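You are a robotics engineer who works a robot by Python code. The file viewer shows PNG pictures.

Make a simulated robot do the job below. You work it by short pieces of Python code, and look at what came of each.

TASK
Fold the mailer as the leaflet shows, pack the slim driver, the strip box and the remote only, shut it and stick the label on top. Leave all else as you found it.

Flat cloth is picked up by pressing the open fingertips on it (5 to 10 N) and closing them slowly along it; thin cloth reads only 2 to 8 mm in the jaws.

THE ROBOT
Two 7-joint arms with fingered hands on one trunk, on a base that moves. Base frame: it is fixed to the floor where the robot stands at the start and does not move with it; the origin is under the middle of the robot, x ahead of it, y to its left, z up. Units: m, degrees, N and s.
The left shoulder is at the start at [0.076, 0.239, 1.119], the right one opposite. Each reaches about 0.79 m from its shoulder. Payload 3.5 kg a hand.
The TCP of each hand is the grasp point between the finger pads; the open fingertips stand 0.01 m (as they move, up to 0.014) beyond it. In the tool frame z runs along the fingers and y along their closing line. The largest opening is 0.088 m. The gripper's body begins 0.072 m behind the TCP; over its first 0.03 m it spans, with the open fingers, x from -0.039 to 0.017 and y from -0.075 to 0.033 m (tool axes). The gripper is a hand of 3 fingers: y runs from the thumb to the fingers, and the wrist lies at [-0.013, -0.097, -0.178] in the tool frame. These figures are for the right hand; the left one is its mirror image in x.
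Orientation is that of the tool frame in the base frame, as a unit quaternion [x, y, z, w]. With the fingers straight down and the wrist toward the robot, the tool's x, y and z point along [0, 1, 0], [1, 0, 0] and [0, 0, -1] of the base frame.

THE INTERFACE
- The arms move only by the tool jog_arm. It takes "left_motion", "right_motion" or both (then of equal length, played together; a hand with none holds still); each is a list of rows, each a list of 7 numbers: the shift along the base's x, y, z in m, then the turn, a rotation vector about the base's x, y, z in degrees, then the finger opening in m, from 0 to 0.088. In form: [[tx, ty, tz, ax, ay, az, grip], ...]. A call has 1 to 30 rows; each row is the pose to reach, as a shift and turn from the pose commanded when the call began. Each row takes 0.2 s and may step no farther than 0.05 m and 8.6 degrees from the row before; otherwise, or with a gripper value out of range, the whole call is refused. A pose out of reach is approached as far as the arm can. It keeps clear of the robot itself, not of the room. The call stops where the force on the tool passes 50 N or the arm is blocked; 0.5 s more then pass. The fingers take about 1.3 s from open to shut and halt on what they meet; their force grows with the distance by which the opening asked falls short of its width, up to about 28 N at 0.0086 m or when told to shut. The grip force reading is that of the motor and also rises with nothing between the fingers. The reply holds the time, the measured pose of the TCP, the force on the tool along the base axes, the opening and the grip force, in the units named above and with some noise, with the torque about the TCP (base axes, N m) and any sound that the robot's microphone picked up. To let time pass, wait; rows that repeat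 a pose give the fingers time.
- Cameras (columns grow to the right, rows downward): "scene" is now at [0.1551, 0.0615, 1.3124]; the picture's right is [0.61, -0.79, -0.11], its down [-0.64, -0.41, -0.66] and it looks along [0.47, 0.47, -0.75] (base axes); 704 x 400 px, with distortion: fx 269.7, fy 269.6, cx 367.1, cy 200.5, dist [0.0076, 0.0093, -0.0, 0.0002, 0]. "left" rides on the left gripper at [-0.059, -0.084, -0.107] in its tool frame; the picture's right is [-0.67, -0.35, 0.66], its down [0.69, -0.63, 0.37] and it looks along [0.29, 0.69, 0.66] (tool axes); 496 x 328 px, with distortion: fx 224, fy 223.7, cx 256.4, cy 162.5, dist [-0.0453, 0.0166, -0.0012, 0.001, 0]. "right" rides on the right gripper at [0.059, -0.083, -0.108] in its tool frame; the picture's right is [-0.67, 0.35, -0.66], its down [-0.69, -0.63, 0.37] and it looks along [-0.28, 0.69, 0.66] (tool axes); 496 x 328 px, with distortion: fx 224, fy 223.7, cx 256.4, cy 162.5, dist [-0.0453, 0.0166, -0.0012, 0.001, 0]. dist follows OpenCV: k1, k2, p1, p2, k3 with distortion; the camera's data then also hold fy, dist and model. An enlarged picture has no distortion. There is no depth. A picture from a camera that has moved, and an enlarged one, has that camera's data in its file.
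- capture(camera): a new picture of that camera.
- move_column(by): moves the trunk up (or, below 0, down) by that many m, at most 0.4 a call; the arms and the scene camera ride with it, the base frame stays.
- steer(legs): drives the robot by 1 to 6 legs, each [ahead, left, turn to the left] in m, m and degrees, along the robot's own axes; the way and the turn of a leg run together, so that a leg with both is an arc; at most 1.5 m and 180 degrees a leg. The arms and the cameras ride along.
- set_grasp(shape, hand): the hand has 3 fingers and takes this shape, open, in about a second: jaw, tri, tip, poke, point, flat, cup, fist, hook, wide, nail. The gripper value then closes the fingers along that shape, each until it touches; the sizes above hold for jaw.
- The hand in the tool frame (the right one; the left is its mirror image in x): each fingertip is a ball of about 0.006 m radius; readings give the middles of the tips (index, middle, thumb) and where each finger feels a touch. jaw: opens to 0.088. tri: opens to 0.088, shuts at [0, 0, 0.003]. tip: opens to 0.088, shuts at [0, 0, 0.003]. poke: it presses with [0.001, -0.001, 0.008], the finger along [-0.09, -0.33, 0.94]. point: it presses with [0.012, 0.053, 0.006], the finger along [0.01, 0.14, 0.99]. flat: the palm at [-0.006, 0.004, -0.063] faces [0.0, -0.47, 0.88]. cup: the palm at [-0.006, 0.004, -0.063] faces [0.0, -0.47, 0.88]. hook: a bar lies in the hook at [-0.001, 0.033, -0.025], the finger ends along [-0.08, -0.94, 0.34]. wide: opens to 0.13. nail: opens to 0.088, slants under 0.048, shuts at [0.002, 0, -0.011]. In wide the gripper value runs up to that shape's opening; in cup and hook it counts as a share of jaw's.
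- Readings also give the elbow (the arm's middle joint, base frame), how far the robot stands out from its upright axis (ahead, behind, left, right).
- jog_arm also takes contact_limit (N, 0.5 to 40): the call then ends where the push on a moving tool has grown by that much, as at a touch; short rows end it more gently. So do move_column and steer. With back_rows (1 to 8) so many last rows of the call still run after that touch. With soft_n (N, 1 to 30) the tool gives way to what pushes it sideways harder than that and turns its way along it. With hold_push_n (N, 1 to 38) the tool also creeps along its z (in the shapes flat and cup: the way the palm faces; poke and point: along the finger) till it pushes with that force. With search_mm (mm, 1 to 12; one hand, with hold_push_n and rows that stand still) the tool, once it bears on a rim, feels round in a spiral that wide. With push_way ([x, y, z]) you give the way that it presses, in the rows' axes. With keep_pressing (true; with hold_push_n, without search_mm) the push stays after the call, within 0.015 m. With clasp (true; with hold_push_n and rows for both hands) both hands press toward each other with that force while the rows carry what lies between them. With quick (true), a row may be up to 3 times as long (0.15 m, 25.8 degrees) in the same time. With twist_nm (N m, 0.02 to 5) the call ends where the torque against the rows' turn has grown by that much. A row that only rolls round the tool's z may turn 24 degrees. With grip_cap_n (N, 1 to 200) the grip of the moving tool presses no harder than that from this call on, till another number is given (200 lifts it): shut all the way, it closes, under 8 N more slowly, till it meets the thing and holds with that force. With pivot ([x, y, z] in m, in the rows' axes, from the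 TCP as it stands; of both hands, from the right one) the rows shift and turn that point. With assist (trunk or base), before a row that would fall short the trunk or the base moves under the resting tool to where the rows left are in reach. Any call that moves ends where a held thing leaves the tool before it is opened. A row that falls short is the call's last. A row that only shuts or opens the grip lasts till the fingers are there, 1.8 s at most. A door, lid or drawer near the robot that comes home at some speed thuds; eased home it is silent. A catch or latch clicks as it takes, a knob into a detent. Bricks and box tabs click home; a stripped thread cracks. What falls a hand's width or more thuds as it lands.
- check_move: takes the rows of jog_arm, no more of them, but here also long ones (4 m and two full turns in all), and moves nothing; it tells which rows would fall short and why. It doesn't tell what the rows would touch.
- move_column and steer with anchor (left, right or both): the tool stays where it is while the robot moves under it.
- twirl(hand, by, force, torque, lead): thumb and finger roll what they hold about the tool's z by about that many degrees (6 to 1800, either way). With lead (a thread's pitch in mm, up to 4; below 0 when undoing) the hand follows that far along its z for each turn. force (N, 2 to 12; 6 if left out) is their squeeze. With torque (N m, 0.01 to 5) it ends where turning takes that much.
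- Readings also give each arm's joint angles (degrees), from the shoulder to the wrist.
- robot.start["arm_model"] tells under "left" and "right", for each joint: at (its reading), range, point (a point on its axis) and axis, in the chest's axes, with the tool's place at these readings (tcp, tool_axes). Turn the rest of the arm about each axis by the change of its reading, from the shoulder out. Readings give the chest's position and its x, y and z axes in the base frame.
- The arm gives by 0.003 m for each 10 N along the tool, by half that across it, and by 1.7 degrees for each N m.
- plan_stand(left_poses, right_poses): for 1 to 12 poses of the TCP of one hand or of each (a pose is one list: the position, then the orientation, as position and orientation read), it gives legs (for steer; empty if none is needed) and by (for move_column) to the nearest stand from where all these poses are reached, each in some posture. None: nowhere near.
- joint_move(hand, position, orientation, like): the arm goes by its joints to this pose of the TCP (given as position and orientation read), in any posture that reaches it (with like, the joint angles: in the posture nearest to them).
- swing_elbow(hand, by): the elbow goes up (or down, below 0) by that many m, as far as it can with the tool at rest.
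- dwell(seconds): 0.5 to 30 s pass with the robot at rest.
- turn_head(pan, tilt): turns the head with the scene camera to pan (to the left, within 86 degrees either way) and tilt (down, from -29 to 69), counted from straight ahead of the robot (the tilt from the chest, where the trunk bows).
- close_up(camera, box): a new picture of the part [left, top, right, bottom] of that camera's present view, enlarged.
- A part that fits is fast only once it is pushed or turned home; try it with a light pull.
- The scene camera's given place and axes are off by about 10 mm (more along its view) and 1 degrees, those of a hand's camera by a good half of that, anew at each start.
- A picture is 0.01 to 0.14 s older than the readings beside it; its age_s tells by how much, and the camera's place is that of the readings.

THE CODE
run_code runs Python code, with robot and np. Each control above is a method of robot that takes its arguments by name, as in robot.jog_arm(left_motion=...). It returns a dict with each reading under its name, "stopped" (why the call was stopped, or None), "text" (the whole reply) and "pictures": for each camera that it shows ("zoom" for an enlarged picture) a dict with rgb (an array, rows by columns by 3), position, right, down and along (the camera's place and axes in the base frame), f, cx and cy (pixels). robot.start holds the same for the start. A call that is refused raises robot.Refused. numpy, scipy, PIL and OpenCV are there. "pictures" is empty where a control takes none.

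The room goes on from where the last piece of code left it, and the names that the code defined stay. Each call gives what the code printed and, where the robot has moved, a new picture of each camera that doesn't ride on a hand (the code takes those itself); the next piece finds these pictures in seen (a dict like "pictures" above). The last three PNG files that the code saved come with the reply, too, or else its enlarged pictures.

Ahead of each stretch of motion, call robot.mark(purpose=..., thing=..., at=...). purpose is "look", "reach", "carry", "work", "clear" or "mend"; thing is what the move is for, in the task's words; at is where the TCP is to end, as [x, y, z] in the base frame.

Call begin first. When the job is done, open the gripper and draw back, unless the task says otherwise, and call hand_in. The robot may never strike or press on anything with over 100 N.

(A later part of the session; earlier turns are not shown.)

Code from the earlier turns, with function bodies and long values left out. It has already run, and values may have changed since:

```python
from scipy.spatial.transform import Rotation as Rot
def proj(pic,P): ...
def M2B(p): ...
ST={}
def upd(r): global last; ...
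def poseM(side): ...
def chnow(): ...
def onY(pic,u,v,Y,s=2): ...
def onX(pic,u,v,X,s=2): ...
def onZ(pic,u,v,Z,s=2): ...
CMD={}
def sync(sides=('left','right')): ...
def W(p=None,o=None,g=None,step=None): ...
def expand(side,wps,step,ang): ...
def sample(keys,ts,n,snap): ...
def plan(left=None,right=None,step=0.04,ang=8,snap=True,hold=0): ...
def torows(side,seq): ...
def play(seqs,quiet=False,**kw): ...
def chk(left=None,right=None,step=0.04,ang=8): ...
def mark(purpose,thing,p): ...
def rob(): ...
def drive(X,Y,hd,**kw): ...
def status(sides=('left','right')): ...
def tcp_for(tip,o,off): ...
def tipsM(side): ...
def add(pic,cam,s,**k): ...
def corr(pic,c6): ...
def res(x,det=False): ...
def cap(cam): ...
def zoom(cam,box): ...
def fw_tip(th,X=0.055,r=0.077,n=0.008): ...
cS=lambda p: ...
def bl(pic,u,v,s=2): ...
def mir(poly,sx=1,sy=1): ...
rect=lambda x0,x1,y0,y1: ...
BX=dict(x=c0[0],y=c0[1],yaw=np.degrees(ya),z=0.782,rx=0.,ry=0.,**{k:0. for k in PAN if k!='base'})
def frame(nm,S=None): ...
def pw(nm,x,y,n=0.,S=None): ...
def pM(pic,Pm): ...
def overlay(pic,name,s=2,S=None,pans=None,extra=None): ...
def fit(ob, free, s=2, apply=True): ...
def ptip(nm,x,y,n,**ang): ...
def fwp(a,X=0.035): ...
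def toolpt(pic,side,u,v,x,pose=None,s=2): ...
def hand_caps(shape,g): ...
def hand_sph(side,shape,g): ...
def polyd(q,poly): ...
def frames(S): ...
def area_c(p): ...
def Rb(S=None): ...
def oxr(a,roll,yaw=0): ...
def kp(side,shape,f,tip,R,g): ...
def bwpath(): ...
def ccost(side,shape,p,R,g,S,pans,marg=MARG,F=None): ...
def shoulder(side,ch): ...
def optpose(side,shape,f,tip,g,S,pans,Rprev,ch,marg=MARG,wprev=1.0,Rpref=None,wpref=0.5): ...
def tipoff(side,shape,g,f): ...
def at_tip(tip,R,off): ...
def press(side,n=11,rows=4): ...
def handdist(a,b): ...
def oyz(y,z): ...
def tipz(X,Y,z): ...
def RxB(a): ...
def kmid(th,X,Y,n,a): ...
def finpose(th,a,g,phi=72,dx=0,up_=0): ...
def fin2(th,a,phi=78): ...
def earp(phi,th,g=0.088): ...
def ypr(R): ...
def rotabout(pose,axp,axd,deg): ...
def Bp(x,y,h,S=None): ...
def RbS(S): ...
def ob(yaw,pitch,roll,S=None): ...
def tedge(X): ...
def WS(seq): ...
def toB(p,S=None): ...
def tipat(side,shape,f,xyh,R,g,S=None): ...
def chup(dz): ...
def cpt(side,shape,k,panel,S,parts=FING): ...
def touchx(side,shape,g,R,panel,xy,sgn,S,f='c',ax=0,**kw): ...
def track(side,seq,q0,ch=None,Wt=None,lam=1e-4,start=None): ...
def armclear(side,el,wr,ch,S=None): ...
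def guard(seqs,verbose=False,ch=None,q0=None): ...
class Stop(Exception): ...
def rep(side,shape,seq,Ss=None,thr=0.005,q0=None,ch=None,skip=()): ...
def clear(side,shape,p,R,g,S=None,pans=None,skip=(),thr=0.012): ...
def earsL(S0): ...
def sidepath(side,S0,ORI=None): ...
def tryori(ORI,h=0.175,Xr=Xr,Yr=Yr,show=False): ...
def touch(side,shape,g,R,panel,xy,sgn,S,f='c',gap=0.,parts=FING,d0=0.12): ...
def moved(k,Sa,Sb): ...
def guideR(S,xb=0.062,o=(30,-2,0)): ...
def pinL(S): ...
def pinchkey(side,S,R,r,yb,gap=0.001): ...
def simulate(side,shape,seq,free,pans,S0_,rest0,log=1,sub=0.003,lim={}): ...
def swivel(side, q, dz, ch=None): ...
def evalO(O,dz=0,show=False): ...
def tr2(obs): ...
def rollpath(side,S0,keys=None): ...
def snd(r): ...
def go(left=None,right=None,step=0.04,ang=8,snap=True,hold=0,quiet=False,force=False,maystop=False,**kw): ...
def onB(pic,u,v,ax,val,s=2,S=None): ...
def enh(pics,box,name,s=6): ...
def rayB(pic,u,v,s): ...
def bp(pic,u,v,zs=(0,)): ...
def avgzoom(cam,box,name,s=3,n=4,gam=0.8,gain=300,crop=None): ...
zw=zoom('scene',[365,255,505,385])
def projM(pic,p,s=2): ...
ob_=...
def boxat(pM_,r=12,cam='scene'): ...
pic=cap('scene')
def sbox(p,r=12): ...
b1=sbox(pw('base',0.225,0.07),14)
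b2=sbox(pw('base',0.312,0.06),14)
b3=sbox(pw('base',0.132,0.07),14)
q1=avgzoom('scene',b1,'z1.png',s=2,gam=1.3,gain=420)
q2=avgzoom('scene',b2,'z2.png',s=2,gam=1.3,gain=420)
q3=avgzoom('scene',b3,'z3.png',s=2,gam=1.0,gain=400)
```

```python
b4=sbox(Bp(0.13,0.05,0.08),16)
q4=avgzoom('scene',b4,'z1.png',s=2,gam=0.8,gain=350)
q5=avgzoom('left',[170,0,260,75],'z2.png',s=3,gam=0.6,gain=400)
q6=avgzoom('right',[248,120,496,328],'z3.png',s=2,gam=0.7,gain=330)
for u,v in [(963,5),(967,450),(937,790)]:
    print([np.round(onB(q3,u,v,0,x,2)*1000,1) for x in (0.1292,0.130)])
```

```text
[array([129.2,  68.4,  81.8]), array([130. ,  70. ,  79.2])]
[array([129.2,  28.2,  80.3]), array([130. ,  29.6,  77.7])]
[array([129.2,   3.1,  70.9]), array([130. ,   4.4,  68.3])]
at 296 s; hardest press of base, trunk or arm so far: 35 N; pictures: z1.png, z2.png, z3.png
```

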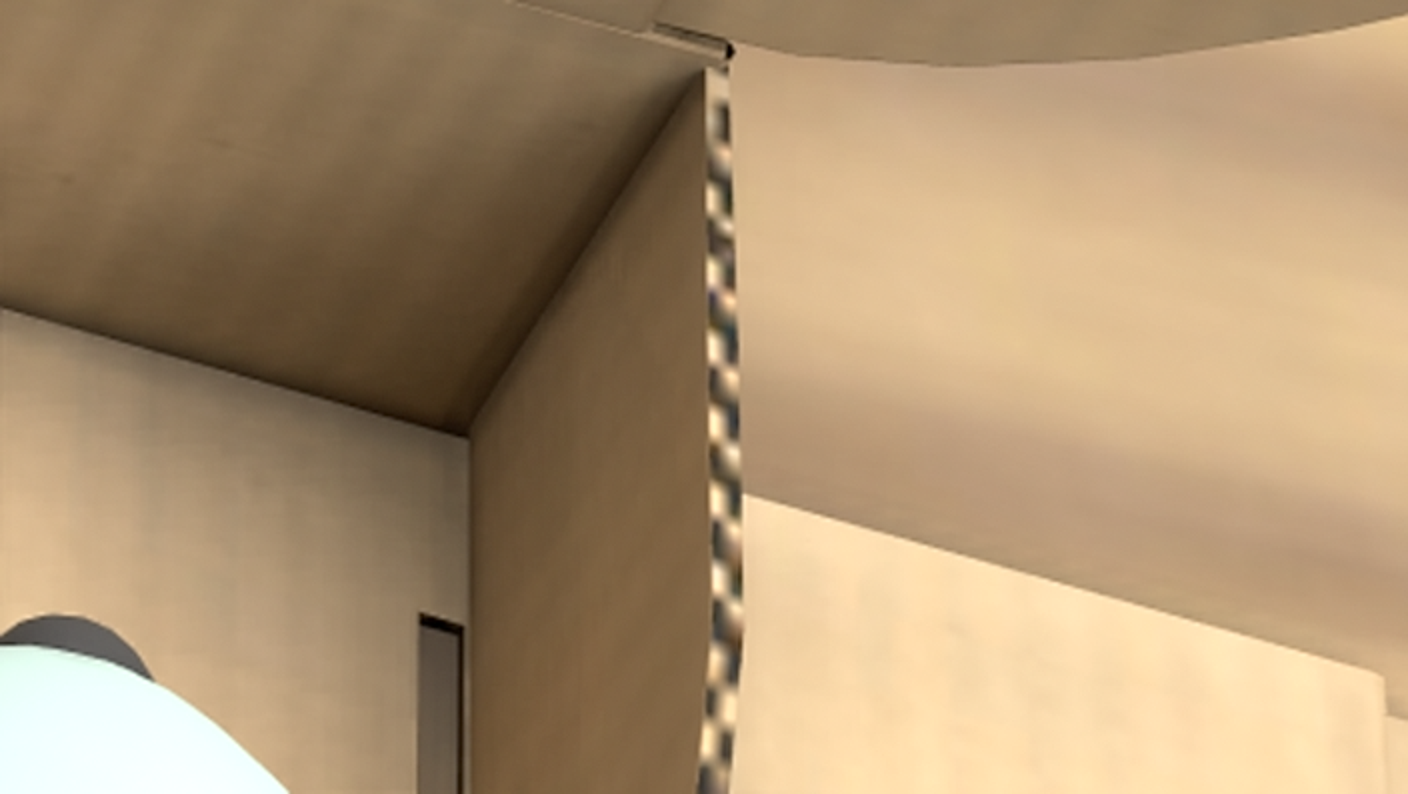

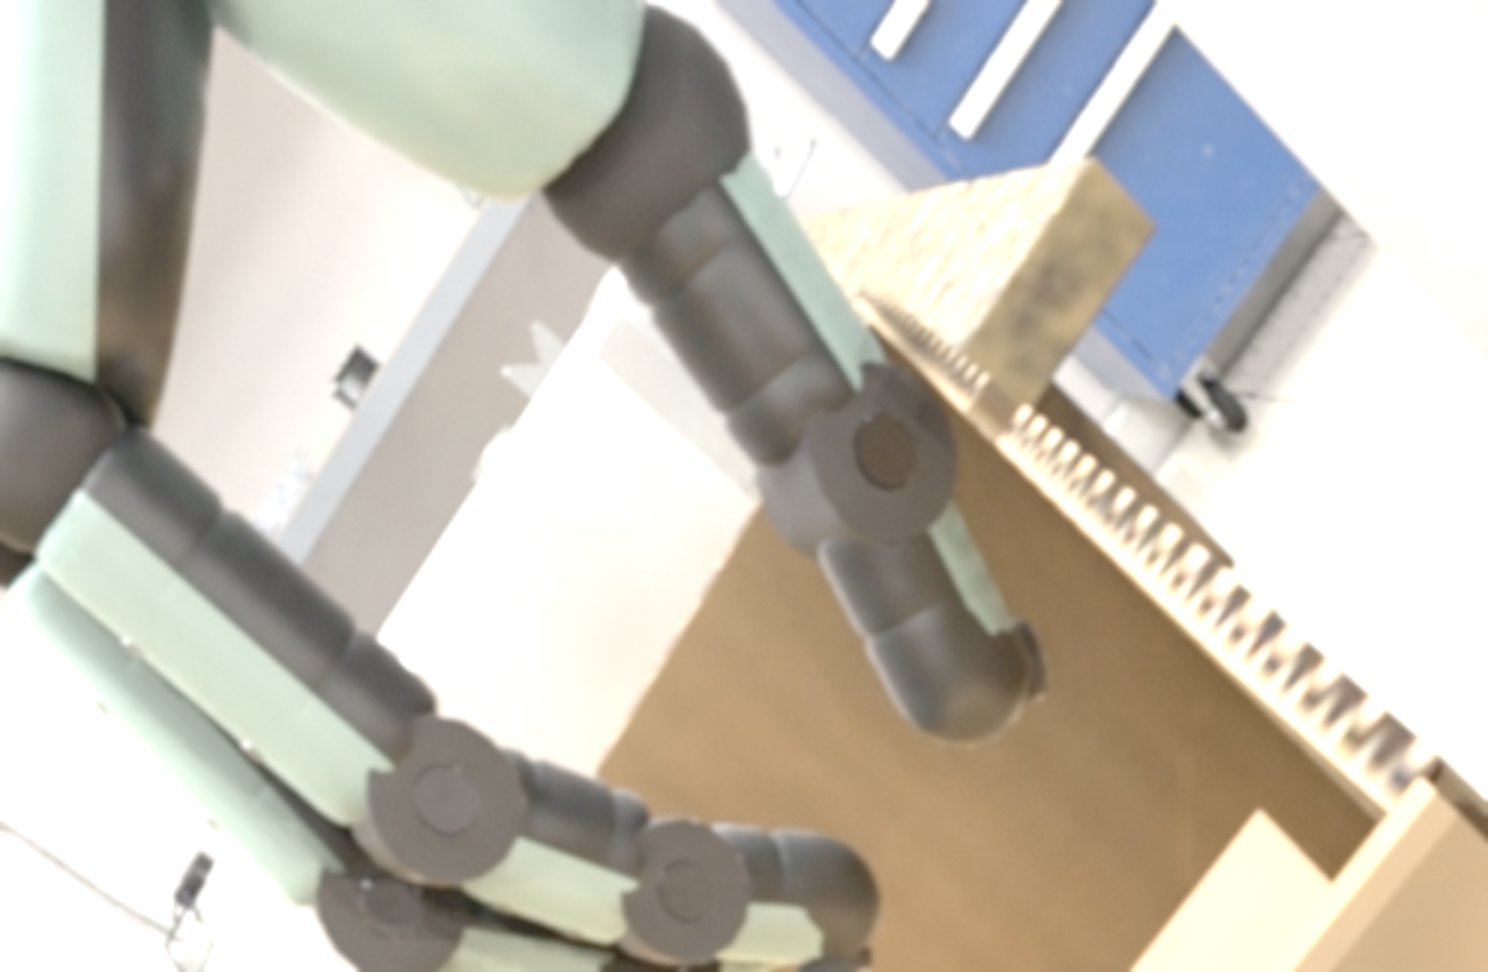

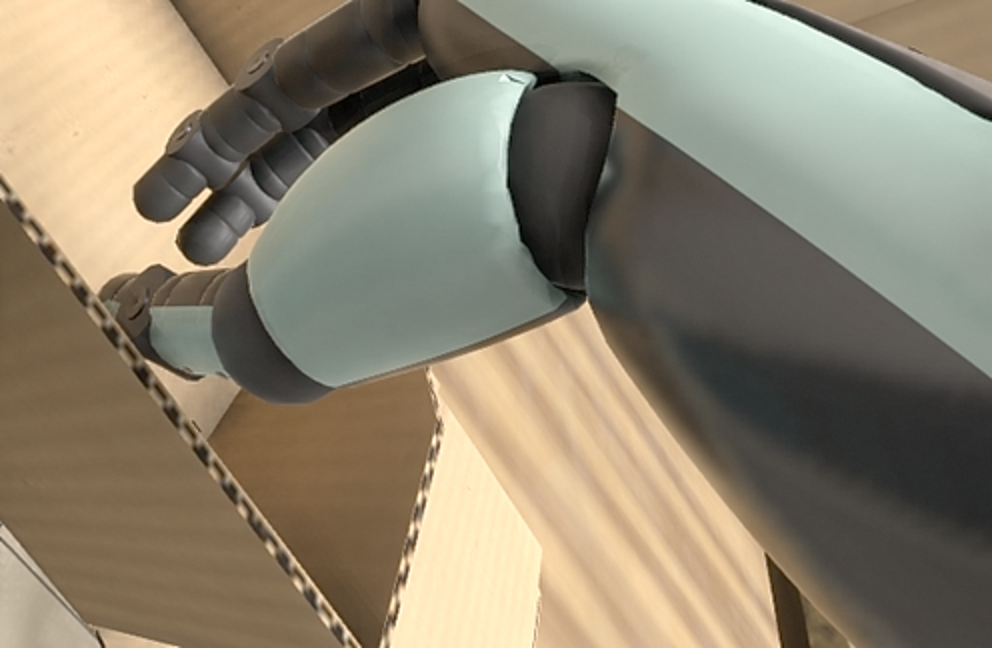

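```python
R=ob(12,0,0)
def firsty(S,z=0.05):
    for y in np.arange(0.02,0.07,0.0002):
        c=clear('right','jaw',Bp(0.056,y,z),R,0.012,S,thr=0.002)
        if any(v<=0 and k[1] in('bw','lid') for k,v in c.items()): return y,c
y0,c=firsty(BX); print(y0,c)
S1=dict(BX); S1['bw']=89.6
y1,c=firsty(S1); print(y1,c)
tg=Bp(0.056,y1,0.05)
mark('work','mailer: back wall',tg)
go(right=[W(Bp(0.056,y0-0.008,0.05),R,0.012,step=0.035),W(tg,R,0.012,step=0.003)],hold=2)
status(('left',))
zk2=avgzoom('scene',[382,258,402,278],'z2.png',s=2,gam=0.6,gain=330)
zl2=avgzoom('left',[245,50,280,78],'z3.png',s=2,gam=0.6,gain=330)
```

```text
0.04159999999999987 {('mid', 'bw'): -0.1, ('mid', 'lid'): 0.6}
0.04359999999999986 {('mid', 'bw'): -0.1, ('mid', 'lid'): 0.9}
t 297.8 stopped: None
right p [ 0.3489 -0.076   0.8321] ypr [ 7.4 -0.1 -0.1] F [-0.5 -1.7 -1.1] w 0.0104 gf 0.1 el [ 0.6  -0.33  1.11] q [ 36  39 -67  93  31 -65  86]
  > left_touch: [[-0.0051, 0.0061, 0.0022], [0.0103, 0.0071, 0.0026], [-0.0008, -0.003, 0.0029]]
  > right_touch: [-, [-0.0106, 0.0433, -0.0259], -]
t 297.8 stopped: None
left p [ 0.1531 -0.1297  0.8084] ypr [-92.7  10.9   1.9] F [-0.6 -1.4 21.3] w 0.0107 gf 10.3 el [-0.12 -0.34  1.06] q [ 30  25 -48  69 105 -62 -63]
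  > left_touch: [[-0.0051, 0.0061, 0.0022], [0.0103, 0.0071, 0.0026], [-0.0008, -0.003, 0.0029]]
  > right_touch: [-, [-0.0106, 0.0433, -0.0259], -]
at 298 s; hardest press of base, trunk or arm so far: 35 N; pictures: scene, z2.png, z3.png
```

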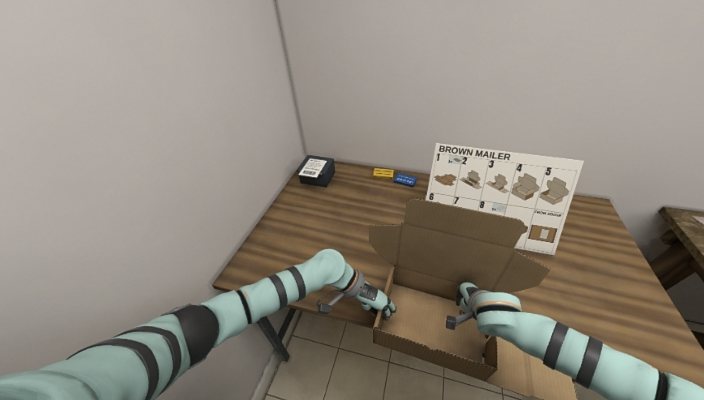

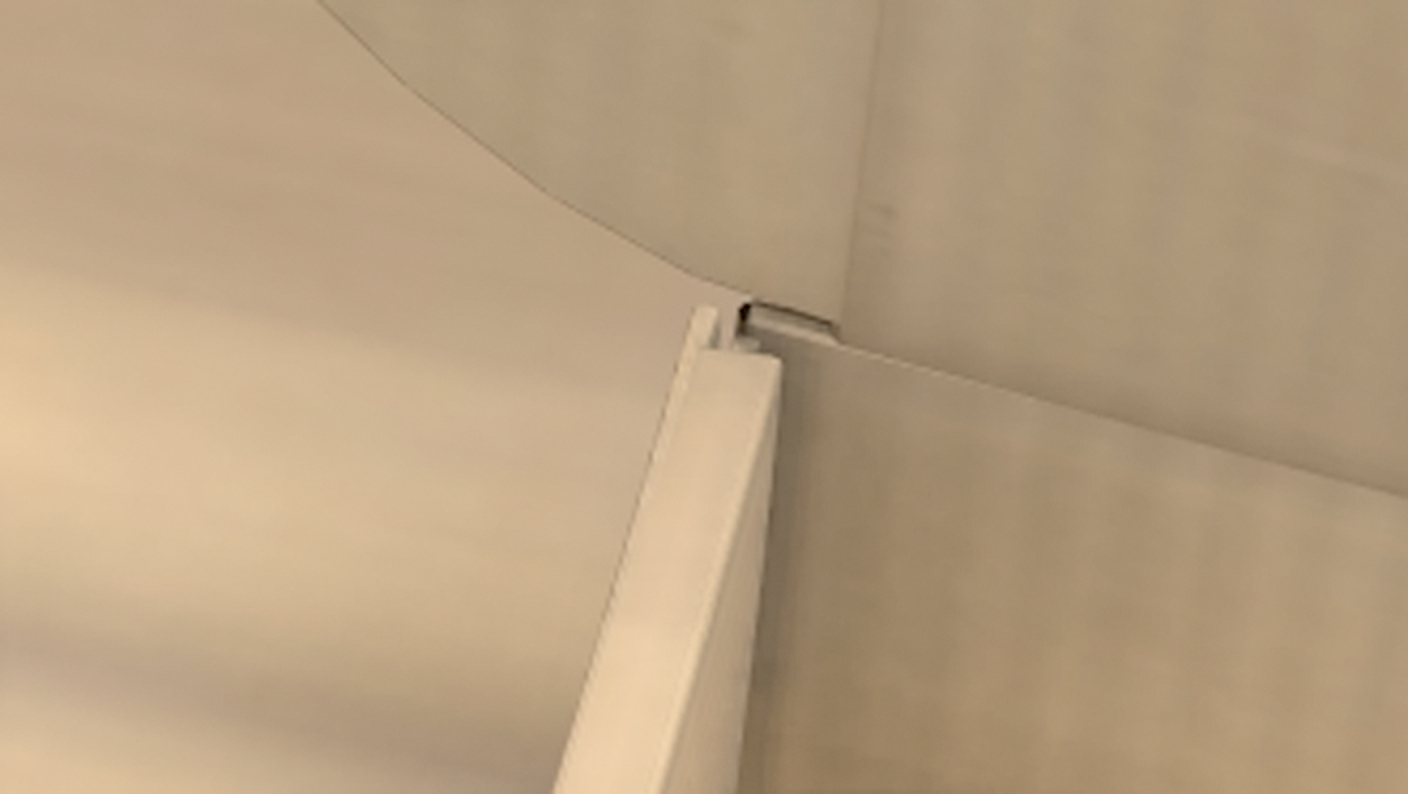

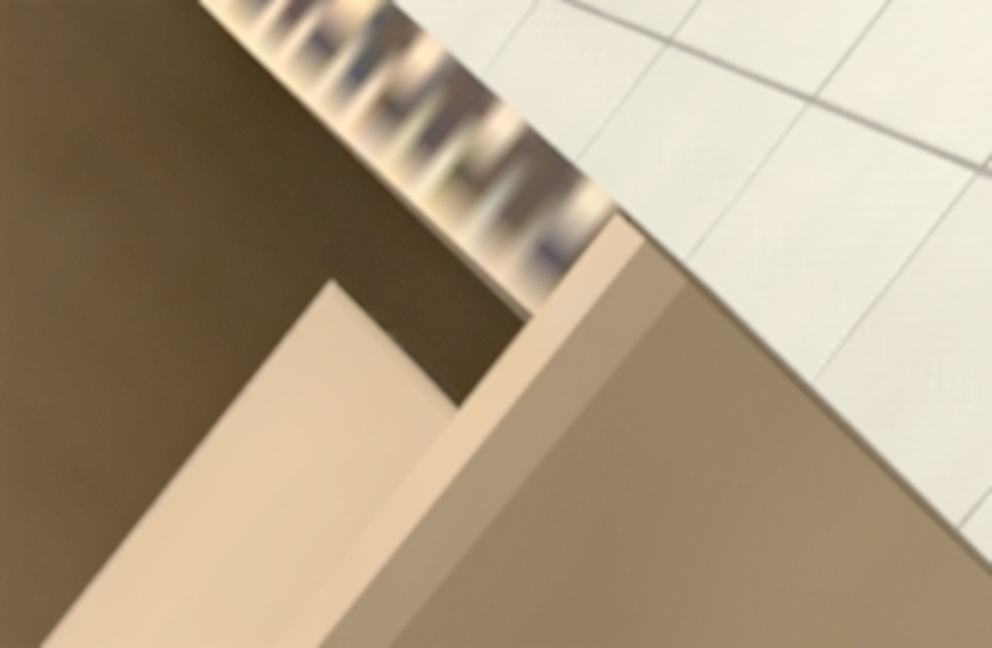

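```python
pL,RL=poseM('left')
mark('work','mailer: left inner flap tabs',pL-np.array([0,0,0.002]))
r=robot.jog_arm(left_motion=[[0,0,0,0,0,0,0.0]]*7,hold_push_n=34,keep_pressing=True,push_way=[0,0,-1],grip_cap_n=5)
upd(r); print(snd(r)); status(); print(ST['left_moment'],ST['left_force'])
zl2=avgzoom('left',[245,50,280,78],'z3.png',s=2,gam=0.6,gain=330)
zf=avgzoom('scene',[366,320,386,340],'z1.png',s=2,gam=0.6,gain=330)
```

```text
['heard: click, click']
t 299.4 stopped: None
left p [ 0.154  -0.1302  0.8063] ypr [-92.7  11.3   2. ] F [-1.  -1.1 35.4] w 0.0124 gf 5.2 el [-0.12 -0.34  1.06] q [ 30  24 -47  68 106 -62 -64]
right p [ 0.35   -0.0791  0.8332] ypr [ 7.4 -0.1 -0.1] F [ 0.5 -0.2  0.3] w 0.0112 gf 0.1 el [ 0.6  -0.33  1.11] q [ 36  39 -67  93  31 -65  86]
  > left_touch: [[-0.0047, 0.0048, 0.0021], [0.0098, 0.0061, 0.002], [0.0007, -0.0045, 0.0013]]
  > heard: click, click
[-0.08, 0.23, -0.01] [-1.4, 0.4, 35.4]
at 299 s; hardest press of base, trunk or arm so far: 35 N; pictures: scene, z3.png, z1.png
```

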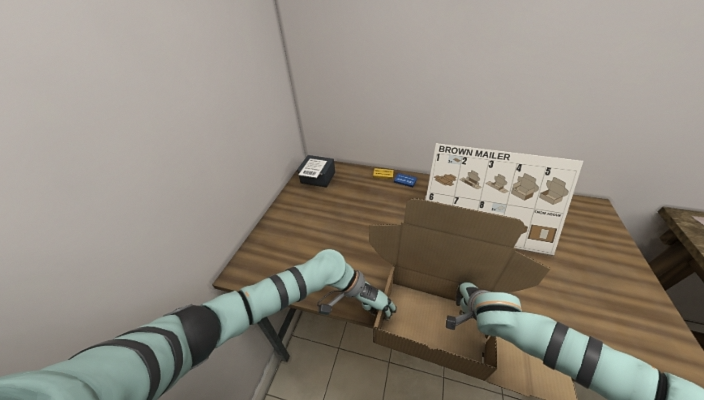

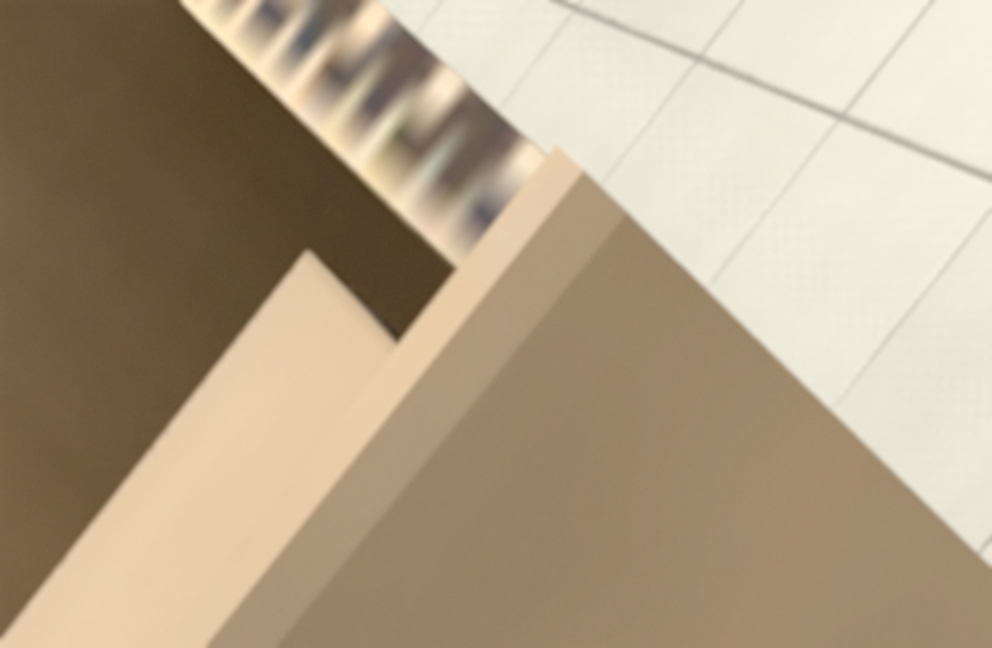

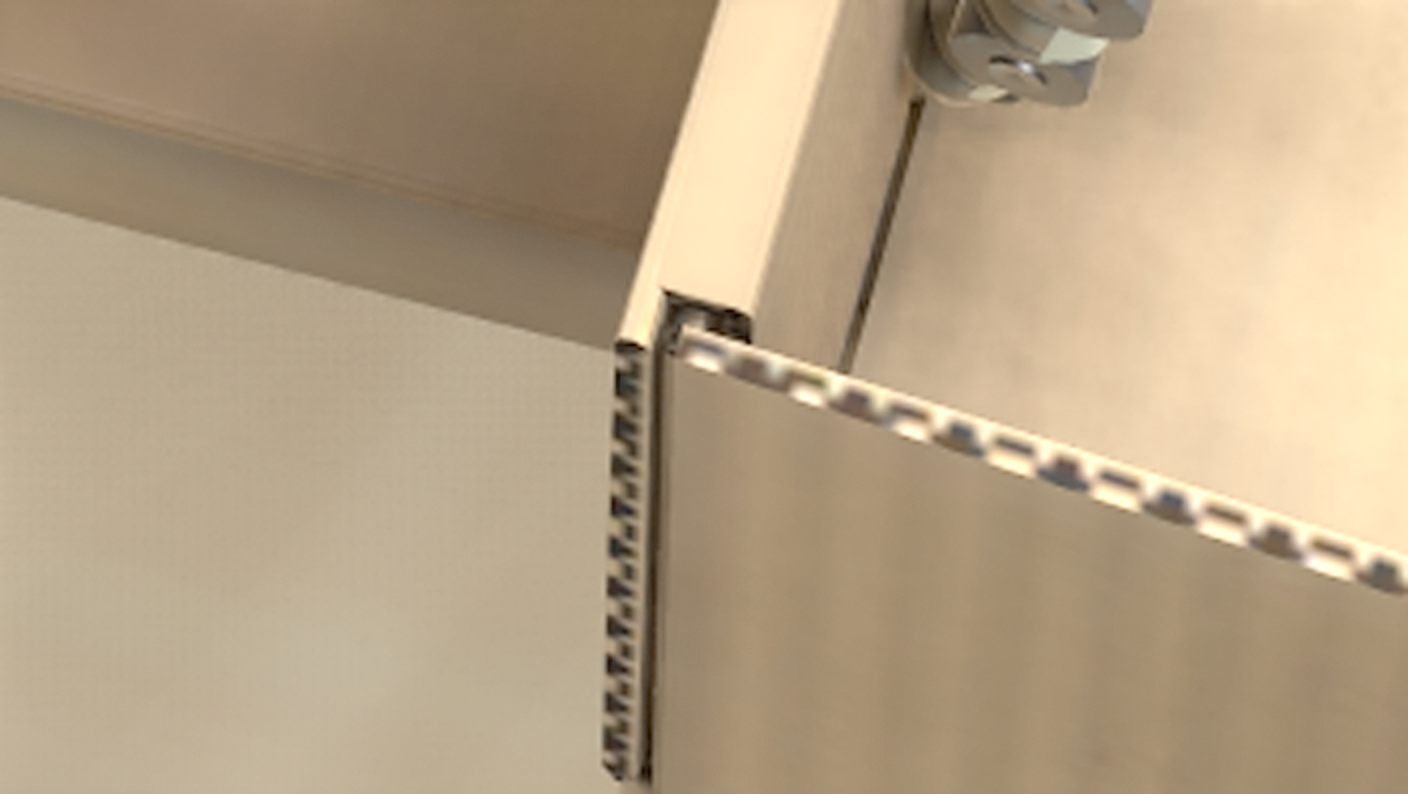

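```python
BX['tL']=85;BX['iL']=95;BX['bw']=90;BX['fw']=91
ch=chnow(); print(type(ch),[np.round(c,3) for c in ch])
O7=[(72,-3,-40),(72,1,-40),(72,7,-38),(71,13,-31),(72,16,-20),(75,16,-10),(80,15,-4),(84,15,-2),(88,17,-2)]
S=dict(BX); S['x']=0.05; S['y']=-0.104; S['yaw']=-2
out=sidepath('right',S,O7)
print(type(out),len(out),[type(o) for o in out])
K,Ss=out[0],out[1]
for k,s in zip(K,Ss):
    print(np.round(toB(k[0],S),3),np.round(ypr(k[1]),0),k[2],{n:round(float(s[n])) for n in ('sR','tR','iR')})
out2=rollpath('right',S)
print(type(out2),len(out2))
K2,Ss2=out2[0],out2[1]
for k,s in zip(K2,Ss2):
    print(np.round(toB(k[0],S),3),np.round(ypr(k[1]),0),round(k[2],3),{n:round(float(s[n])) for n in ('sR','tR','iR')})
print(robot.start['arm_model']['right']['range'])
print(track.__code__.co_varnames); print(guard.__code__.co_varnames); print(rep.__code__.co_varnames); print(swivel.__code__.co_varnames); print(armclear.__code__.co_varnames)
```

```text
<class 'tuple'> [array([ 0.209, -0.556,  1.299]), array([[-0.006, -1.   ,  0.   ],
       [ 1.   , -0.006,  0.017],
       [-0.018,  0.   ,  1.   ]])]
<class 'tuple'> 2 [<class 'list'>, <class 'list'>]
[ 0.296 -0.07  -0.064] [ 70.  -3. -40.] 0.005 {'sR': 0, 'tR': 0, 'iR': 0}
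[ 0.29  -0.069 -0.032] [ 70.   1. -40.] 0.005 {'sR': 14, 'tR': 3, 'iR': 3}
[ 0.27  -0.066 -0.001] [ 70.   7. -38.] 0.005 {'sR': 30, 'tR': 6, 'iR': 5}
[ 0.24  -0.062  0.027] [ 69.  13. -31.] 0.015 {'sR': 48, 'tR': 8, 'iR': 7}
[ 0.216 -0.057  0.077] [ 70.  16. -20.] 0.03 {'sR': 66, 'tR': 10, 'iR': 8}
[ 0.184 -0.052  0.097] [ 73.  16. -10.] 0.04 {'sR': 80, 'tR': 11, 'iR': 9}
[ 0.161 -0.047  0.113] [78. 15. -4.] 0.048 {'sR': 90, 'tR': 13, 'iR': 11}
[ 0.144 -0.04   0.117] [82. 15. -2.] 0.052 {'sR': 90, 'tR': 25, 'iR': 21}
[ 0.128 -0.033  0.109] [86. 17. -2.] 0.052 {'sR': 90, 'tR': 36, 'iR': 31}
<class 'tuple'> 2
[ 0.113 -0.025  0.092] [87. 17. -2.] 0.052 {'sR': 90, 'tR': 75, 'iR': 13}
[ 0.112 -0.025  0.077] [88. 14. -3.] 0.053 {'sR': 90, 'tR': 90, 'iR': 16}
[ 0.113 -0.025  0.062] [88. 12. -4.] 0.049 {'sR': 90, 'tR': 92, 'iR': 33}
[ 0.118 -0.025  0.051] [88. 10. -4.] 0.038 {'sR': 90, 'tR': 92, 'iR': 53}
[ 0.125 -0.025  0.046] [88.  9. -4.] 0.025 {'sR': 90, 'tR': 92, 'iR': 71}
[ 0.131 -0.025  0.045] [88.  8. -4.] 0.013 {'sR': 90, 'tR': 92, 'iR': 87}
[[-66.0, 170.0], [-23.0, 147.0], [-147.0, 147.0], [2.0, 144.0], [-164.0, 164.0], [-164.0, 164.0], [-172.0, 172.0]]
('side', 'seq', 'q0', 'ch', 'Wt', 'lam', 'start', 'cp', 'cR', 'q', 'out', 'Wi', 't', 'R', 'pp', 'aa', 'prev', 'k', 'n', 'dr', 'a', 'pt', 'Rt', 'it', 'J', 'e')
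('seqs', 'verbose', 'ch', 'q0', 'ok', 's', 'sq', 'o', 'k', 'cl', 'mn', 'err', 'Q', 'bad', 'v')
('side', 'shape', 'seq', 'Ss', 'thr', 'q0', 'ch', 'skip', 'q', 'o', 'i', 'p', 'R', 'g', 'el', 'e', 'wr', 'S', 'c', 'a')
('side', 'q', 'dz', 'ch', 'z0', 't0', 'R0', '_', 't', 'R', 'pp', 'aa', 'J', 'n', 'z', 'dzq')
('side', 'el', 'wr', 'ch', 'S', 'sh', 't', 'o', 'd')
at 299 s; hardest press of base, trunk or arm so far: 35 N; pictures: none, as the robot has not moved
```

```python
qR=np.array(ST['right_joint angles']); qL=np.array(ST['left_joint angles'])
o=track('right',[(poseM('right')[0]+np.array([0,0,0.01]),poseM('right')[1],0.012)],qR)
print(type(o),len(o),[type(x) for x in o[0]] if not isinstance(o[0],dict) else o[0].keys()); print(o[0])
print(swivel('right',qR,-0.05))
print(armclear('right',np.array([0.6,-0.33,1.11]),np.array([0.4,-0.18,1.0]),chnow()))
```

```text
<class 'list'> 1 [<class 'numpy.ndarray'>, <class 'numpy.ndarray'>, <class 'numpy.float64'>, <class 'numpy.ndarray'>]
(array([ 36.6495,  39.5821, -66.5487,  94.2909,  32.727 , -66.4878,
        86.087 ]), array([ 0.6008, -0.3265,  1.1111]), np.float64(5.376952950685319e-05), array([ 0.3749, -0.1734,  1.0211]))
[ 23.3032  30.7304 -47.3159  92.5008  28.6951 -68.8941  68.3264]
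{'wall': np.float64(0.7), 'counter': np.float64(0.08584566021003281), 'table': np.float64(0.16365062598603233), 'leaf': np.float64(0.37799178032811814), 'box': np.float64(0.08397588106487325)}
at 299 s; hardest press of base, trunk or arm so far: 35 N; pictures: none, as the robot has not moved
```

```python
def chsh(dx=0,dy=0,dz=0):
    c=chnow(); return (c[0]+np.array([dx,dy,dz]),c[1])
def minclear(side,o,ch,S):
    m={}
    for q,el,e,wr in o:
        for k,v in armclear(side,el,wr,ch,S).items(): m[k]=min(m.get(k,9),v)
    Q=np.array([x[0] for x in o])
    return {k:round(float(v),3) for k,v in m.items()},round(float(max(x[2] for x in o)),4),Q
def dens(seq,step=0.02,ang=6):
    out=[seq[0]]
    for a,b in zip(seq[:-1],seq[1:]):
        dr=Rot.from_matrix(b[1]@a[1].T).as_rotvec()
        n=int(max(1,np.ceil(np.linalg.norm(b[0]-a[0])/step),np.ceil(np.degrees(np.linalg.norm(dr))/ang)))
        for i in range(1,n+1):
            t=i/n; out.append((a[0]+(b[0]-a[0])*t,Rot.from_rotvec(dr*t).as_matrix()@a[1],a[2]+(b[2]-a[2])*t))
    return out
pR,RR=poseM('right'); pL,RL=poseM('left')
for dx in (0,-0.04,-0.075):
  for bx in (0.03,0.07,0.11,0.15):
    S=dict(BX); S['x']=bx; S['y']=-0.104; S['yaw']=-2
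    ch=chsh(dx)
    K,Ss=sidepath('right',S,O7); K2,Ss2=rollpath('right',S)
    sh=np.array([dx,0,0])
    pre=[(pR+sh,RR,0.012),(pR+sh+np.array([0,-0.02,0.11]),RR,0.012),(K[0][0]+np.array([0,-0.06,0.2]),ob(50,0,-20,S),0.005)]
    res_=[]
    for dz in (0,-0.05,-0.1):
        o1=track('right',dens(pre),qR,ch)
        q=swivel('right',o1[-1][0],dz,ch) if dz else o1[-1][0]
        seq=[pre[-1],(K[0][0]+np.array([0,-0.05,-0.006]),K[0][1],0.005)]+K+K2
        o2=track('right',dens(seq),q,ch)
        m,e,Q=minclear('right',o2,ch,S)
        res_.append('dz %.2f cnt %.3f tab %.3f e %.3f q2 %d..%d'%(dz,m['counter'],m['table'],e,Q[:,1].min(),Q[:,1].max()))
    print(dx,bx,' | '.join(res_))
```

```text
0 0.03 dz 0.00 cnt 0.013 tab 0.126 e 0.000 q2 18..50 | dz -0.05 cnt -0.004 tab 0.126 e 0.000 q2 17..45 | dz -0.10 cnt -0.009 tab 0.126 e 0.000 q2 15..41
0 0.07 dz 0.00 cnt -0.005 tab 0.125 e 0.000 q2 25..58 | dz -0.05 cnt -0.016 tab 0.125 e 0.000 q2 24..53 | dz -0.10 cnt -0.017 tab 0.125 e 0.000 q2 21..47
0 0.11 dz 0.00 cnt -0.026 tab 0.125 e 0.000 q2 31..67 | dz -0.05 cnt -0.027 tab 0.125 e 0.000 q2 30..61 | dz -0.10 cnt -0.026 tab 0.125 e 0.000 q2 27..53
0 0.15 dz 0.00 cnt -0.041 tab 0.124 e 0.000 q2 38..75 | dz -0.05 cnt -0.043 tab 0.124 e 0.000 q2 36..68 | dz -0.10 cnt -0.041 tab 0.124 e 0.000 q2 33..59
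-0.04 0.03 dz 0.00 cnt 0.020 tab 0.126 e 0.000 q2 25..58 | dz -0.05 cnt 0.006 tab 0.126 e 0.000 q2 24..53 | dz -0.10 cnt 0.006 tab 0.126 e 0.000 q2 21..47
-0.04 0.07 dz 0.00 cnt 0.004 tab 0.125 e 0.000 q2 31..67 | dz -0.05 cnt -0.002 tab 0.125 e 0.000 q2 30..61 | dz -0.10 cnt -0.000 tab 0.125 e 0.000 q2 27..53
-0.04 0.11 dz 0.00 cnt -0.016 tab 0.125 e 0.000 q2 38..75 | dz -0.05 cnt -0.014 tab 0.125 e 0.000 q2 36..68 | dz -0.10 cnt -0.010 tab 0.125 e 0.000 q2 33..59
-0.04 0.15 dz 0.00 cnt -0.030 tab 0.124 e 0.000 q2 44..82 | dz -0.05 cnt -0.030 tab 0.124 e 0.000 q2 39..74 | dz -0.10 cnt -0.028 tab 0.124 e 0.000 q2 37..64
-0.075 0.03 dz 0.00 cnt 0.029 tab 0.126 e 0.000 q2 31..66 | dz -0.05 cnt 0.020 tab 0.126 e 0.000 q2 29..60 | dz -0.10 cnt 0.022 tab 0.126 e 0.000 q2 27..53
-0.075 0.07 dz 0.00 cnt 0.014 tab 0.125 e 0.000 q2 37..74 | dz -0.05 cnt 0.012 tab 0.125 e 0.000 q2 35..67 | dz -0.10 cnt 0.016 tab 0.125 e 0.000 q2 32..58
-0.075 0.11 dz 0.00 cnt -0.005 tab 0.125 e 0.000 q2 43..81 | dz -0.05 cnt 0.002 tab 0.125 e 0.000 q2 39..73 | dz -0.10 cnt 0.003 tab 0.125 e 0.000 q2 37..64
-0.075 0.15 dz 0.00 cnt -0.021 tab 0.124 e 0.001 q2 39..88 | dz -0.05 cnt -0.018 tab 0.124 e 0.000 q2 41..78 | dz -0.10 cnt -0.018 tab 0.124 e 0.000 q2 41..68
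at 299 s; hardest press of base, trunk or arm so far: 35 N; pictures: none, as the robot has not moved
```

```python
def boxS(bx,yaw,margin=0.023):
    S=dict(BX); S['x']=bx; S['yaw']=yaw; S['y']=0
    p=Bp(0.296,-0.07,0,S)
    S['y']=tedge(p[0])-margin-p[1]
    return S
S=dict(BX); S['x']=0.2875; S['y']=-0.111; S['yaw']=-2.5
pl_=Bp(-0.296,-0.07,0,S); print('left margin was',tedge(pl_[0])-pl_[1])
import time
t0=time.time()
for dx,dzc in ((0,0),(0,0.07),(-0.06,0),(-0.06,0.07)):
 ch=chsh(dx,0,dzc)
 for yaw in (-3,-15,-27):
  row=[]
  for bx in (0.05,0.12,0.19):
    S=boxS(bx,yaw)
    K,Ss=sidepath('right',S,O7)
    sh=np.array([dx,0,dzc])
    pre=[(pR+sh,RR,0.012),(pR+sh+np.array([0,-0.02,0.11-dzc]),RR,0.012),(K[0][0]+np.array([0,-0.06,0.2]),ob(50,0,-20,S),0.005)]
    o1=track('right',dens(pre,0.04,10),qR,ch)
    for dz in (0.05,0):
        q=swivel('right',o1[-1][0],dz,ch) if dz else o1[-1][0]
        seq=[pre[-1],(K[0][0]+np.array([0,-0.05,-0.006]),K[0][1],0.005)]+K
        o2=track('right',dens(seq,0.04,10),q,ch)
        m,e,Q=minclear('right',o2,ch,S)
        row.append('%.2f/%.2f: %.3f e%.3f q2<%d'%(bx,dz,m['counter'],e,Q[:,1].max()))
  print(dx,dzc,yaw,'y=%.3f'%S['y'],' | '.join(row))
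print(time.time()-t0)
```

```text
left margin was 0.02324746946466666
0 0 -3 y=-0.092 0.05/0.05: 0.028 e0.000 q2<53 | 0.05/0.00: 0.008 e0.000 q2<53 | 0.12/0.05: -0.011 e0.000 q2<68 | 0.12/0.00: -0.028 e0.000 q2<68 | 0.19/0.05: -0.046 e0.000 q2<80 | 0.19/0.00: -0.046 e0.000 q2<81
0 0 -15 y=-0.033 0.05/0.05: 0.058 e0.000 q2<44 | 0.05/0.00: 0.032 e0.000 q2<43 | 0.12/0.05: 0.018 e0.000 q2<59 | 0.12/0.00: -0.001 e0.000 q2<58 | 0.19/0.05: -0.019 e0.000 q2<73 | 0.19/0.00: -0.028 e0.000 q2<73
0 0 -27 y=0.020 0.05/0.05: 0.095 e0.000 q2<32 | 0.05/0.00: 0.059 e0.000 q2<30 | 0.12/0.05: 0.053 e0.000 q2<46 | 0.12/0.00: 0.029 e0.000 q2<45 | 0.19/0.05: 0.015 e0.000 q2<61 | 0.19/0.00: -0.003 e0.000 q2<60
0 0.07 -3 y=-0.092 0.05/0.05: 0.068 e0.000 q2<47 | 0.05/0.00: 0.049 e0.000 q2<49 | 0.12/0.05: 0.018 e0.000 q2<58 | 0.12/0.00: 0.003 e0.000 q2<61 | 0.19/0.05: -0.031 e0.000 q2<68 | 0.19/0.00: -0.040 e0.000 q2<72
0 0.07 -15 y=-0.033 0.05/0.05: 0.102 e0.000 q2<39 | 0.05/0.00: 0.078 e0.000 q2<40 | 0.12/0.05: 0.053 e0.002 q2<52 | 0.12/0.00: 0.038 e0.000 q2<53 | 0.19/0.05: 0.004 e0.000 q2<63 | 0.19/0.00: -0.007 e0.000 q2<65
0 0.07 -27 y=0.020 0.05/0.05: 0.136 e0.000 q2<29 | 0.05/0.00: 0.103 e0.000 q2<28 | 0.12/0.05: 0.096 e0.000 q2<42 | 0.12/0.00: 0.073 e0.000 q2<42 | 0.19/0.05: 0.048 e0.001 q2<55 | 0.19/0.00: 0.034 e0.000 q2<55
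-0.06 0 -3 y=-0.092 0.05/0.05: 0.040 e0.000 q2<66 | 0.05/0.00: 0.020 e0.000 q2<66 | 0.12/0.05: 0.006 e0.000 q2<79 | 0.12/0.00: -0.012 e0.000 q2<80 | 0.19/0.05: -0.034 e0.000 q2<87 | 0.19/0.00: -0.040 e0.000 q2<90
-0.06 0 -15 y=-0.033 0.05/0.05: 0.066 e0.000 q2<57 | 0.05/0.00: 0.041 e0.000 q2<56 | 0.12/0.05: 0.034 e0.000 q2<71 | 0.12/0.00: 0.013 e0.000 q2<71 | 0.19/0.05: -0.004 e0.000 q2<82 | 0.19/0.00: -0.018 e0.000 q2<84
-0.06 0 -27 y=0.020 0.05/0.05: 0.099 e0.000 q2<44 | 0.05/0.00: 0.065 e0.000 q2<43 | 0.12/0.05: 0.062 e0.000 q2<59 | 0.12/0.00: 0.039 e0.000 q2<58 | 0.19/0.05: 0.031 e0.000 q2<74 | 0.19/0.00: 0.012 e0.000 q2<73
-0.06 0.07 -3 y=-0.092 0.05/0.05: 0.079 e0.000 q2<57 | 0.05/0.00: 0.061 e0.000 q2<60 | 0.12/0.05: 0.031 e0.000 q2<67 | 0.12/0.00: 0.019 e0.000 q2<71 | 0.19/0.05: -0.028 e0.000 q2<74 | 0.19/0.00: -0.033 e0.000 q2<79
-0.06 0.07 -15 y=-0.033 0.05/0.05: 0.112 e0.001 q2<50 | 0.05/0.00: 0.088 e0.000 q2<51 | 0.12/0.05: 0.066 e0.000 q2<62 | 0.12/0.00: 0.050 e0.000 q2<64 | 0.19/0.05: 0.018 e0.000 q2<70 | 0.19/0.00: 0.007 e0.000 q2<74
-0.06 0.07 -27 y=0.020 0.05/0.05: 0.144 e0.000 q2<40 | 0.05/0.00: 0.112 e0.000 q2<40 | 0.12/0.05: 0.107 e0.018 q2<53 | 0.12/0.00: 0.085 e0.000 q2<53 | 0.19/0.05: 0.062 e0.000 q2<64 | 0.19/0.00: 0.047 e0.000 q2<65
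23.367279291152954
at 299 s; hardest press of base, trunk or arm so far: 35 N; pictures: none, as the robot has not moved
```

```python
def evalR(S,ch,dzs=(0.05,0)):
    K,Ss=sidepath('right',S,O7)
    sh=ch[0]-chnow()[0]
    pre=[(pR+sh,RR,0.012),(pR+sh+np.array([0,-0.02,0.11-sh[2]]),RR,0.012),(K[0][0]+np.array([0,-0.06,0.2]),ob(50,0,-20,S),0.005)]
    o1=track('right',dens(pre,0.05,12),qR,ch)
    out=[]
    for dz in dzs:
        q=swivel('right',o1[-1][0],dz,ch) if dz else o1[-1][0]
        seq=[pre[-1],(K[0][0]+np.array([0,-0.05,-0.006]),K[0][1],0.005)]+K
        o2=track('right',dens(seq,0.05,12),q,ch)
        m,e,Q=minclear('right',o2,ch,S)
        out.append((m['counter'],e,Q[:,1].max(),Q[:,3].max()))
    return out
for dx,dy,dzc in ((0,0.08,0),(0,0.14,0),(0,0.08,0.07),(0,0.14,0.07),(-0.05,0.14,0.07)):
 ch=chsh(dx,dy,dzc)
 for yaw in (-5,-15):
  row=[]
  for bx in (0.07,0.13,0.19,0.25):
    S=boxS(bx,yaw,0.03)
    r_=evalR(S,ch,(0,))[0]
    row.append('%.2f: %.3f e%.3f q2<%d q4<%d'%((bx,)+r_))
  print(dx,dy,dzc,yaw,'y=%.3f'%S['y'],' | '.join(row))
```

```text
0 0.08 0 -5 y=-0.090 0.07: -0.005 e0.000 q2<56 q4<144 | 0.13: -0.030 e0.000 q2<71 q4<146 | 0.19: -0.046 e0.000 q2<85 q4<144 | 0.25: -0.058 e0.000 q2<95 q4<139
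0 0.08 0 -15 y=-0.041 0.07: 0.015 e0.000 q2<46 q4<142 | 0.13: -0.011 e0.000 q2<61 q4<145 | 0.19: -0.032 e0.000 q2<76 q4<146 | 0.25: -0.050 e0.000 q2<89 q4<143
0 0.14 0 -5 y=-0.090 0.07: -0.002 e0.000 q2<54 q4<147 | 0.13: -0.032 e0.000 q2<71 q4<149 | 0.19: -0.046 e0.000 q2<86 q4<147 | 0.25: -0.058 e0.000 q2<97 q4<142
0 0.14 0 -15 y=-0.041 0.07: 0.023 e0.000 q2<44 q4<144 | 0.13: -0.014 e0.000 q2<60 q4<148 | 0.19: -0.033 e0.000 q2<77 q4<149 | 0.25: -0.050 e0.000 q2<90 q4<146
0 0.08 0.07 -5 y=-0.090 0.07: 0.033 e0.000 q2<52 q4<130 | 0.13: -0.003 e0.000 q2<64 q4<131 | 0.19: -0.037 e0.001 q2<75 q4<130 | 0.25: -0.058 e0.000 q2<83 q4<126
0 0.08 0.07 -15 y=-0.041 0.07: 0.056 e0.000 q2<44 q4<128 | 0.13: 0.022 e0.000 q2<56 q4<131 | 0.19: -0.013 e0.000 q2<68 q4<131 | 0.25: -0.046 e0.000 q2<78 q4<129
0 0.14 0.07 -5 y=-0.090 0.07: 0.029 e0.000 q2<52 q4<133 | 0.13: -0.005 e0.000 q2<65 q4<134 | 0.19: -0.037 e0.000 q2<76 q4<132 | 0.25: -0.058 e0.000 q2<85 q4<128
0 0.14 0.07 -15 y=-0.041 0.07: 0.052 e0.000 q2<43 q4<130 | 0.13: 0.020 e0.000 q2<56 q4<133 | 0.19: -0.015 e0.000 q2<69 q4<134 | 0.25: -0.046 e0.002 q2<79 q4<131
-0.05 0.14 0.07 -5 y=-0.090 0.07: 0.041 e0.000 q2<62 q4<134 | 0.13: 0.008 e0.000 q2<74 q4<133 | 0.19: -0.030 e0.000 q2<83 q4<129 | 0.25: -0.058 e0.000 q2<90 q4<123
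-0.05 0.14 0.07 -15 y=-0.041 0.07: 0.062 e0.000 q2<54 q4<133 | 0.13: 0.032 e0.000 q2<67 q4<134 | 0.19: -0.003 e0.000 q2<78 q4<132 | 0.25: -0.041 e0.000 q2<86 q4<127
at 299 s; hardest press of base, trunk or arm so far: 35 N; pictures: none, as the robot has not moved
```

```python
def rigid(k,Sa,Sb): return moved(k,Sa,Sb)
S0=dict(BX)
kL=(pL+np.array([0,0,0.002]),RL,0.0)
for dy in (0.0,0.06,0.10):
  for bx,yaw in ((0.08,-15),(0.10,-15),(0.08,-8)):
    S=boxS(bx,yaw,0.03)
    ch=chsh(0,dy,0)
    k1=moved(kL,S0,S)
    st=(kL[0]+np.array([0,dy,0]),RL,0)
    row=[]
    for dz in (0,-0.06,-0.12):
        q=swivel('left',qL,dz,ch) if dz else qL
        o=track('left',dens([st,k1],0.03,8),q,ch)
        m,e,Q=minclear('left',o,ch,S)
        row.append('dz%.2f wall %.3f tab %.3f e %.3f q %s el %s'%(dz,m['wall'],m['table'],e,np.round(Q[-1]).astype(int),np.round(o[-1][1],2)))
    print(dy,bx,yaw,np.round(k1[0],3)); print('   '+'\n   '.join(row))
print(robot.start['arm_model']['left']['range'])
```

```text
0.0 0.08 -15 [-0.055 -0.028  0.808]
   dz0.00 wall 0.141 tab 0.126 e 0.059 q [  50   22  -35   10  133 -105  -96] el [-0.09 -0.26  1.14]
   dz-0.06 wall 0.120 tab 0.126 e 0.056 q [  56   23   26   -4   65  -97 -106] el [-0.11 -0.24  1.18]
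   dz-0.12 wall 0.120 tab 0.126 e 0.056 q [  56   23   26   -4   65  -97 -106] el [-0.11 -0.24  1.18]
0.0 0.1 -15 [-0.035 -0.029  0.808]
   dz0.00 wall 0.158 tab 0.126 e 0.054 q [  49   22  -34   15  130 -103  -93] el [-0.09 -0.27  1.13]
   dz-0.06 wall 0.149 tab 0.126 e 0.034 q [  45   13   31   26   68 -114  -88] el [-0.08 -0.28  1.11]
   dz-0.12 wall 0.149 tab 0.126 e 0.034 q [  45   13   31   26   68 -114  -88] el [-0.08 -0.28  1.11]
0.0 0.08 -8 [-0.056 -0.079  0.808]
   dz0.00 wall 0.116 tab 0.126 e 0.000 q [ 41  30 -35  27 131 -93 -92] el [-0.14 -0.3   1.11]
   dz-0.06 wall 0.116 tab 0.126 e 0.000 q [  38   20   10   27   93 -108  -87] el [-0.11 -0.3   1.1 ]
   dz-0.12 wall 0.116 tab 0.126 e 0.000 q [  38   20   10   27   93 -108  -87] el [-0.11 -0.3   1.1 ]
0.06 0.08 -15 [-0.055 -0.028  0.808]
   dz0.00 wall 0.120 tab 0.126 e 0.000 q [ 43  28 -37  21 133 -99 -96] el [-0.13 -0.23  1.12]
   dz-0.06 wall 0.120 tab 0.126 e 0.000 q [  42   20    8   21   93 -111  -92] el [-0.11 -0.23  1.11]
   dz-0.12 wall 0.120 tab 0.126 e 0.000 q [  42   20    8   21   93 -111  -92] el [-0.11 -0.23  1.11]
0.06 0.1 -15 [-0.035 -0.029  0.808]
   dz0.00 wall 0.140 tab 0.126 e 0.000 q [ 41  28 -38  29 131 -96 -92] el [-0.13 -0.24  1.11]
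   dz-0.06 wall 0.140 tab 0.126 e 0.000 q [  38   18    8   29   94 -112  -87] el [-0.1  -0.24  1.09]
   dz-0.12 wall 0.140 tab 0.126 e 0.000 q [  38   18    8   29   94 -112  -87] el [-0.1  -0.24  1.09]
0.06 0.08 -8 [-0.056 -0.079  0.808]
   dz0.00 wall 0.091 tab 0.126 e 0.000 q [ 25  40 -37  58 129 -84 -83] el [-0.2  -0.31  1.09]
   dz-0.06 wall 0.116 tab 0.126 e 0.000 q [  20   18    9   58  100 -117  -71] el [-0.12 -0.33  1.04]
   dz-0.12 wall 0.116 tab 0.126 e 0.000 q [  20   18    9   58  100 -117  -71] el [-0.12 -0.33  1.04]
0.1 0.08 -15 [-0.055 -0.028  0.808]
   dz0.00 wall 0.110 tab 0.126 e 0.000 q [ 31  37 -38  49 132 -92 -87] el [-0.18 -0.25  1.1 ]
   dz-0.06 wall 0.120 tab 0.126 e 0.000 q [  26   19    8   49  101 -120  -77] el [-0.12 -0.26  1.06]
   dz-0.12 wall 0.120 tab 0.126 e 0.000 q [  26   19    8   49  101 -120  -77] el [-0.12 -0.26  1.06]
0.1 0.1 -15 [-0.035 -0.029  0.808]
   dz0.00 wall 0.113 tab 0.126 e 0.000 q [ 31  36 -39  52 130 -90 -85] el [-0.18 -0.25  1.1 ]
   dz-0.06 wall 0.140 tab 0.126 e 0.000 q [  25   17    7   52  100 -119  -75] el [-0.11 -0.26  1.05]
   dz-0.12 wall 0.140 tab 0.126 e 0.000 q [  25   17    7   52  100 -119  -75] el [-0.11 -0.26  1.05]
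0.1 0.08 -8 [-0.056 -0.079  0.808]
   dz0.00 wall 0.067 tab 0.126 e 0.000 q [ 18  45 -37  70 127 -79 -82] el [-0.23 -0.31  1.09]
   dz-0.06 wall 0.116 tab 0.126 e 0.000 q [  12   18    8   70  103 -119  -67] el [-0.12 -0.33  1.02]
   dz-0.12 wall 0.116 tab 0.126 e 0.000 q [  12   18    8   70  103 -119  -67] el [-0.12 -0.33  1.02]
[[-66.0, 170.0], [-23.0, 147.0], [-147.0, 147.0], [2.0, 144.0], [-164.0, 164.0], [-164.0, 164.0], [-172.0, 172.0]]
at 299 s; hardest press of base, trunk or arm so far: 35 N; pictures: none, as the robot has not moved
```

```python
sync()
pR,RR=poseM('right'); pL,RL=poseM('left')
CMD['left']=(CMD['left'][0],CMD['left'][1],0.0); CMD['right']=(CMD['right'][0],CMD['right'][1],0.012)
tgR=pR+np.array([0.02,-0.06,0.095])
mark('clear','mailer: left double wall, latched',tgR)
r=go(left=[W(pL+np.array([0,0,0.0125]),RL,0.0,step=0.003)],right=[W(pR+np.array([0.003,-0.02,0.03]),RR,0.012),W(tgR,ob(20,0,-5),0.005)],step=0.03,hold=1,grip_cap_n=20)
print(CMD['left'][0],poseM('left')[0])
```

```text
t 301.7 stopped: None
left p [ 0.1538 -0.1298  0.8077] ypr [-92.9  10.8   1.8] F [1.7 1.7 3.5] w 0.0088 gf 20.0 el [-0.12 -0.34  1.06] q [ 30  25 -48  69 105 -62 -63]
right p [ 0.3685 -0.1373  0.9278] ypr [14.7 -0.1 -5. ] F [ 1.1 -0.1 -0.1] w 0.0068 gf 0.2 el [ 0.65 -0.34  1.15] q [ 36  53 -64 122  41 -84  88]
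  > left_touch: [[-0.0048, 0.0061, 0.0022], [0.0095, 0.0058, 0.0011], [-0.0013, -0.0046, 0.0013]]
[ 0.154  -0.1302  0.8188] [ 0.1538 -0.1298  0.8077]
at 302 s; hardest press of base, trunk or arm so far: 35 N; pictures: scene
```

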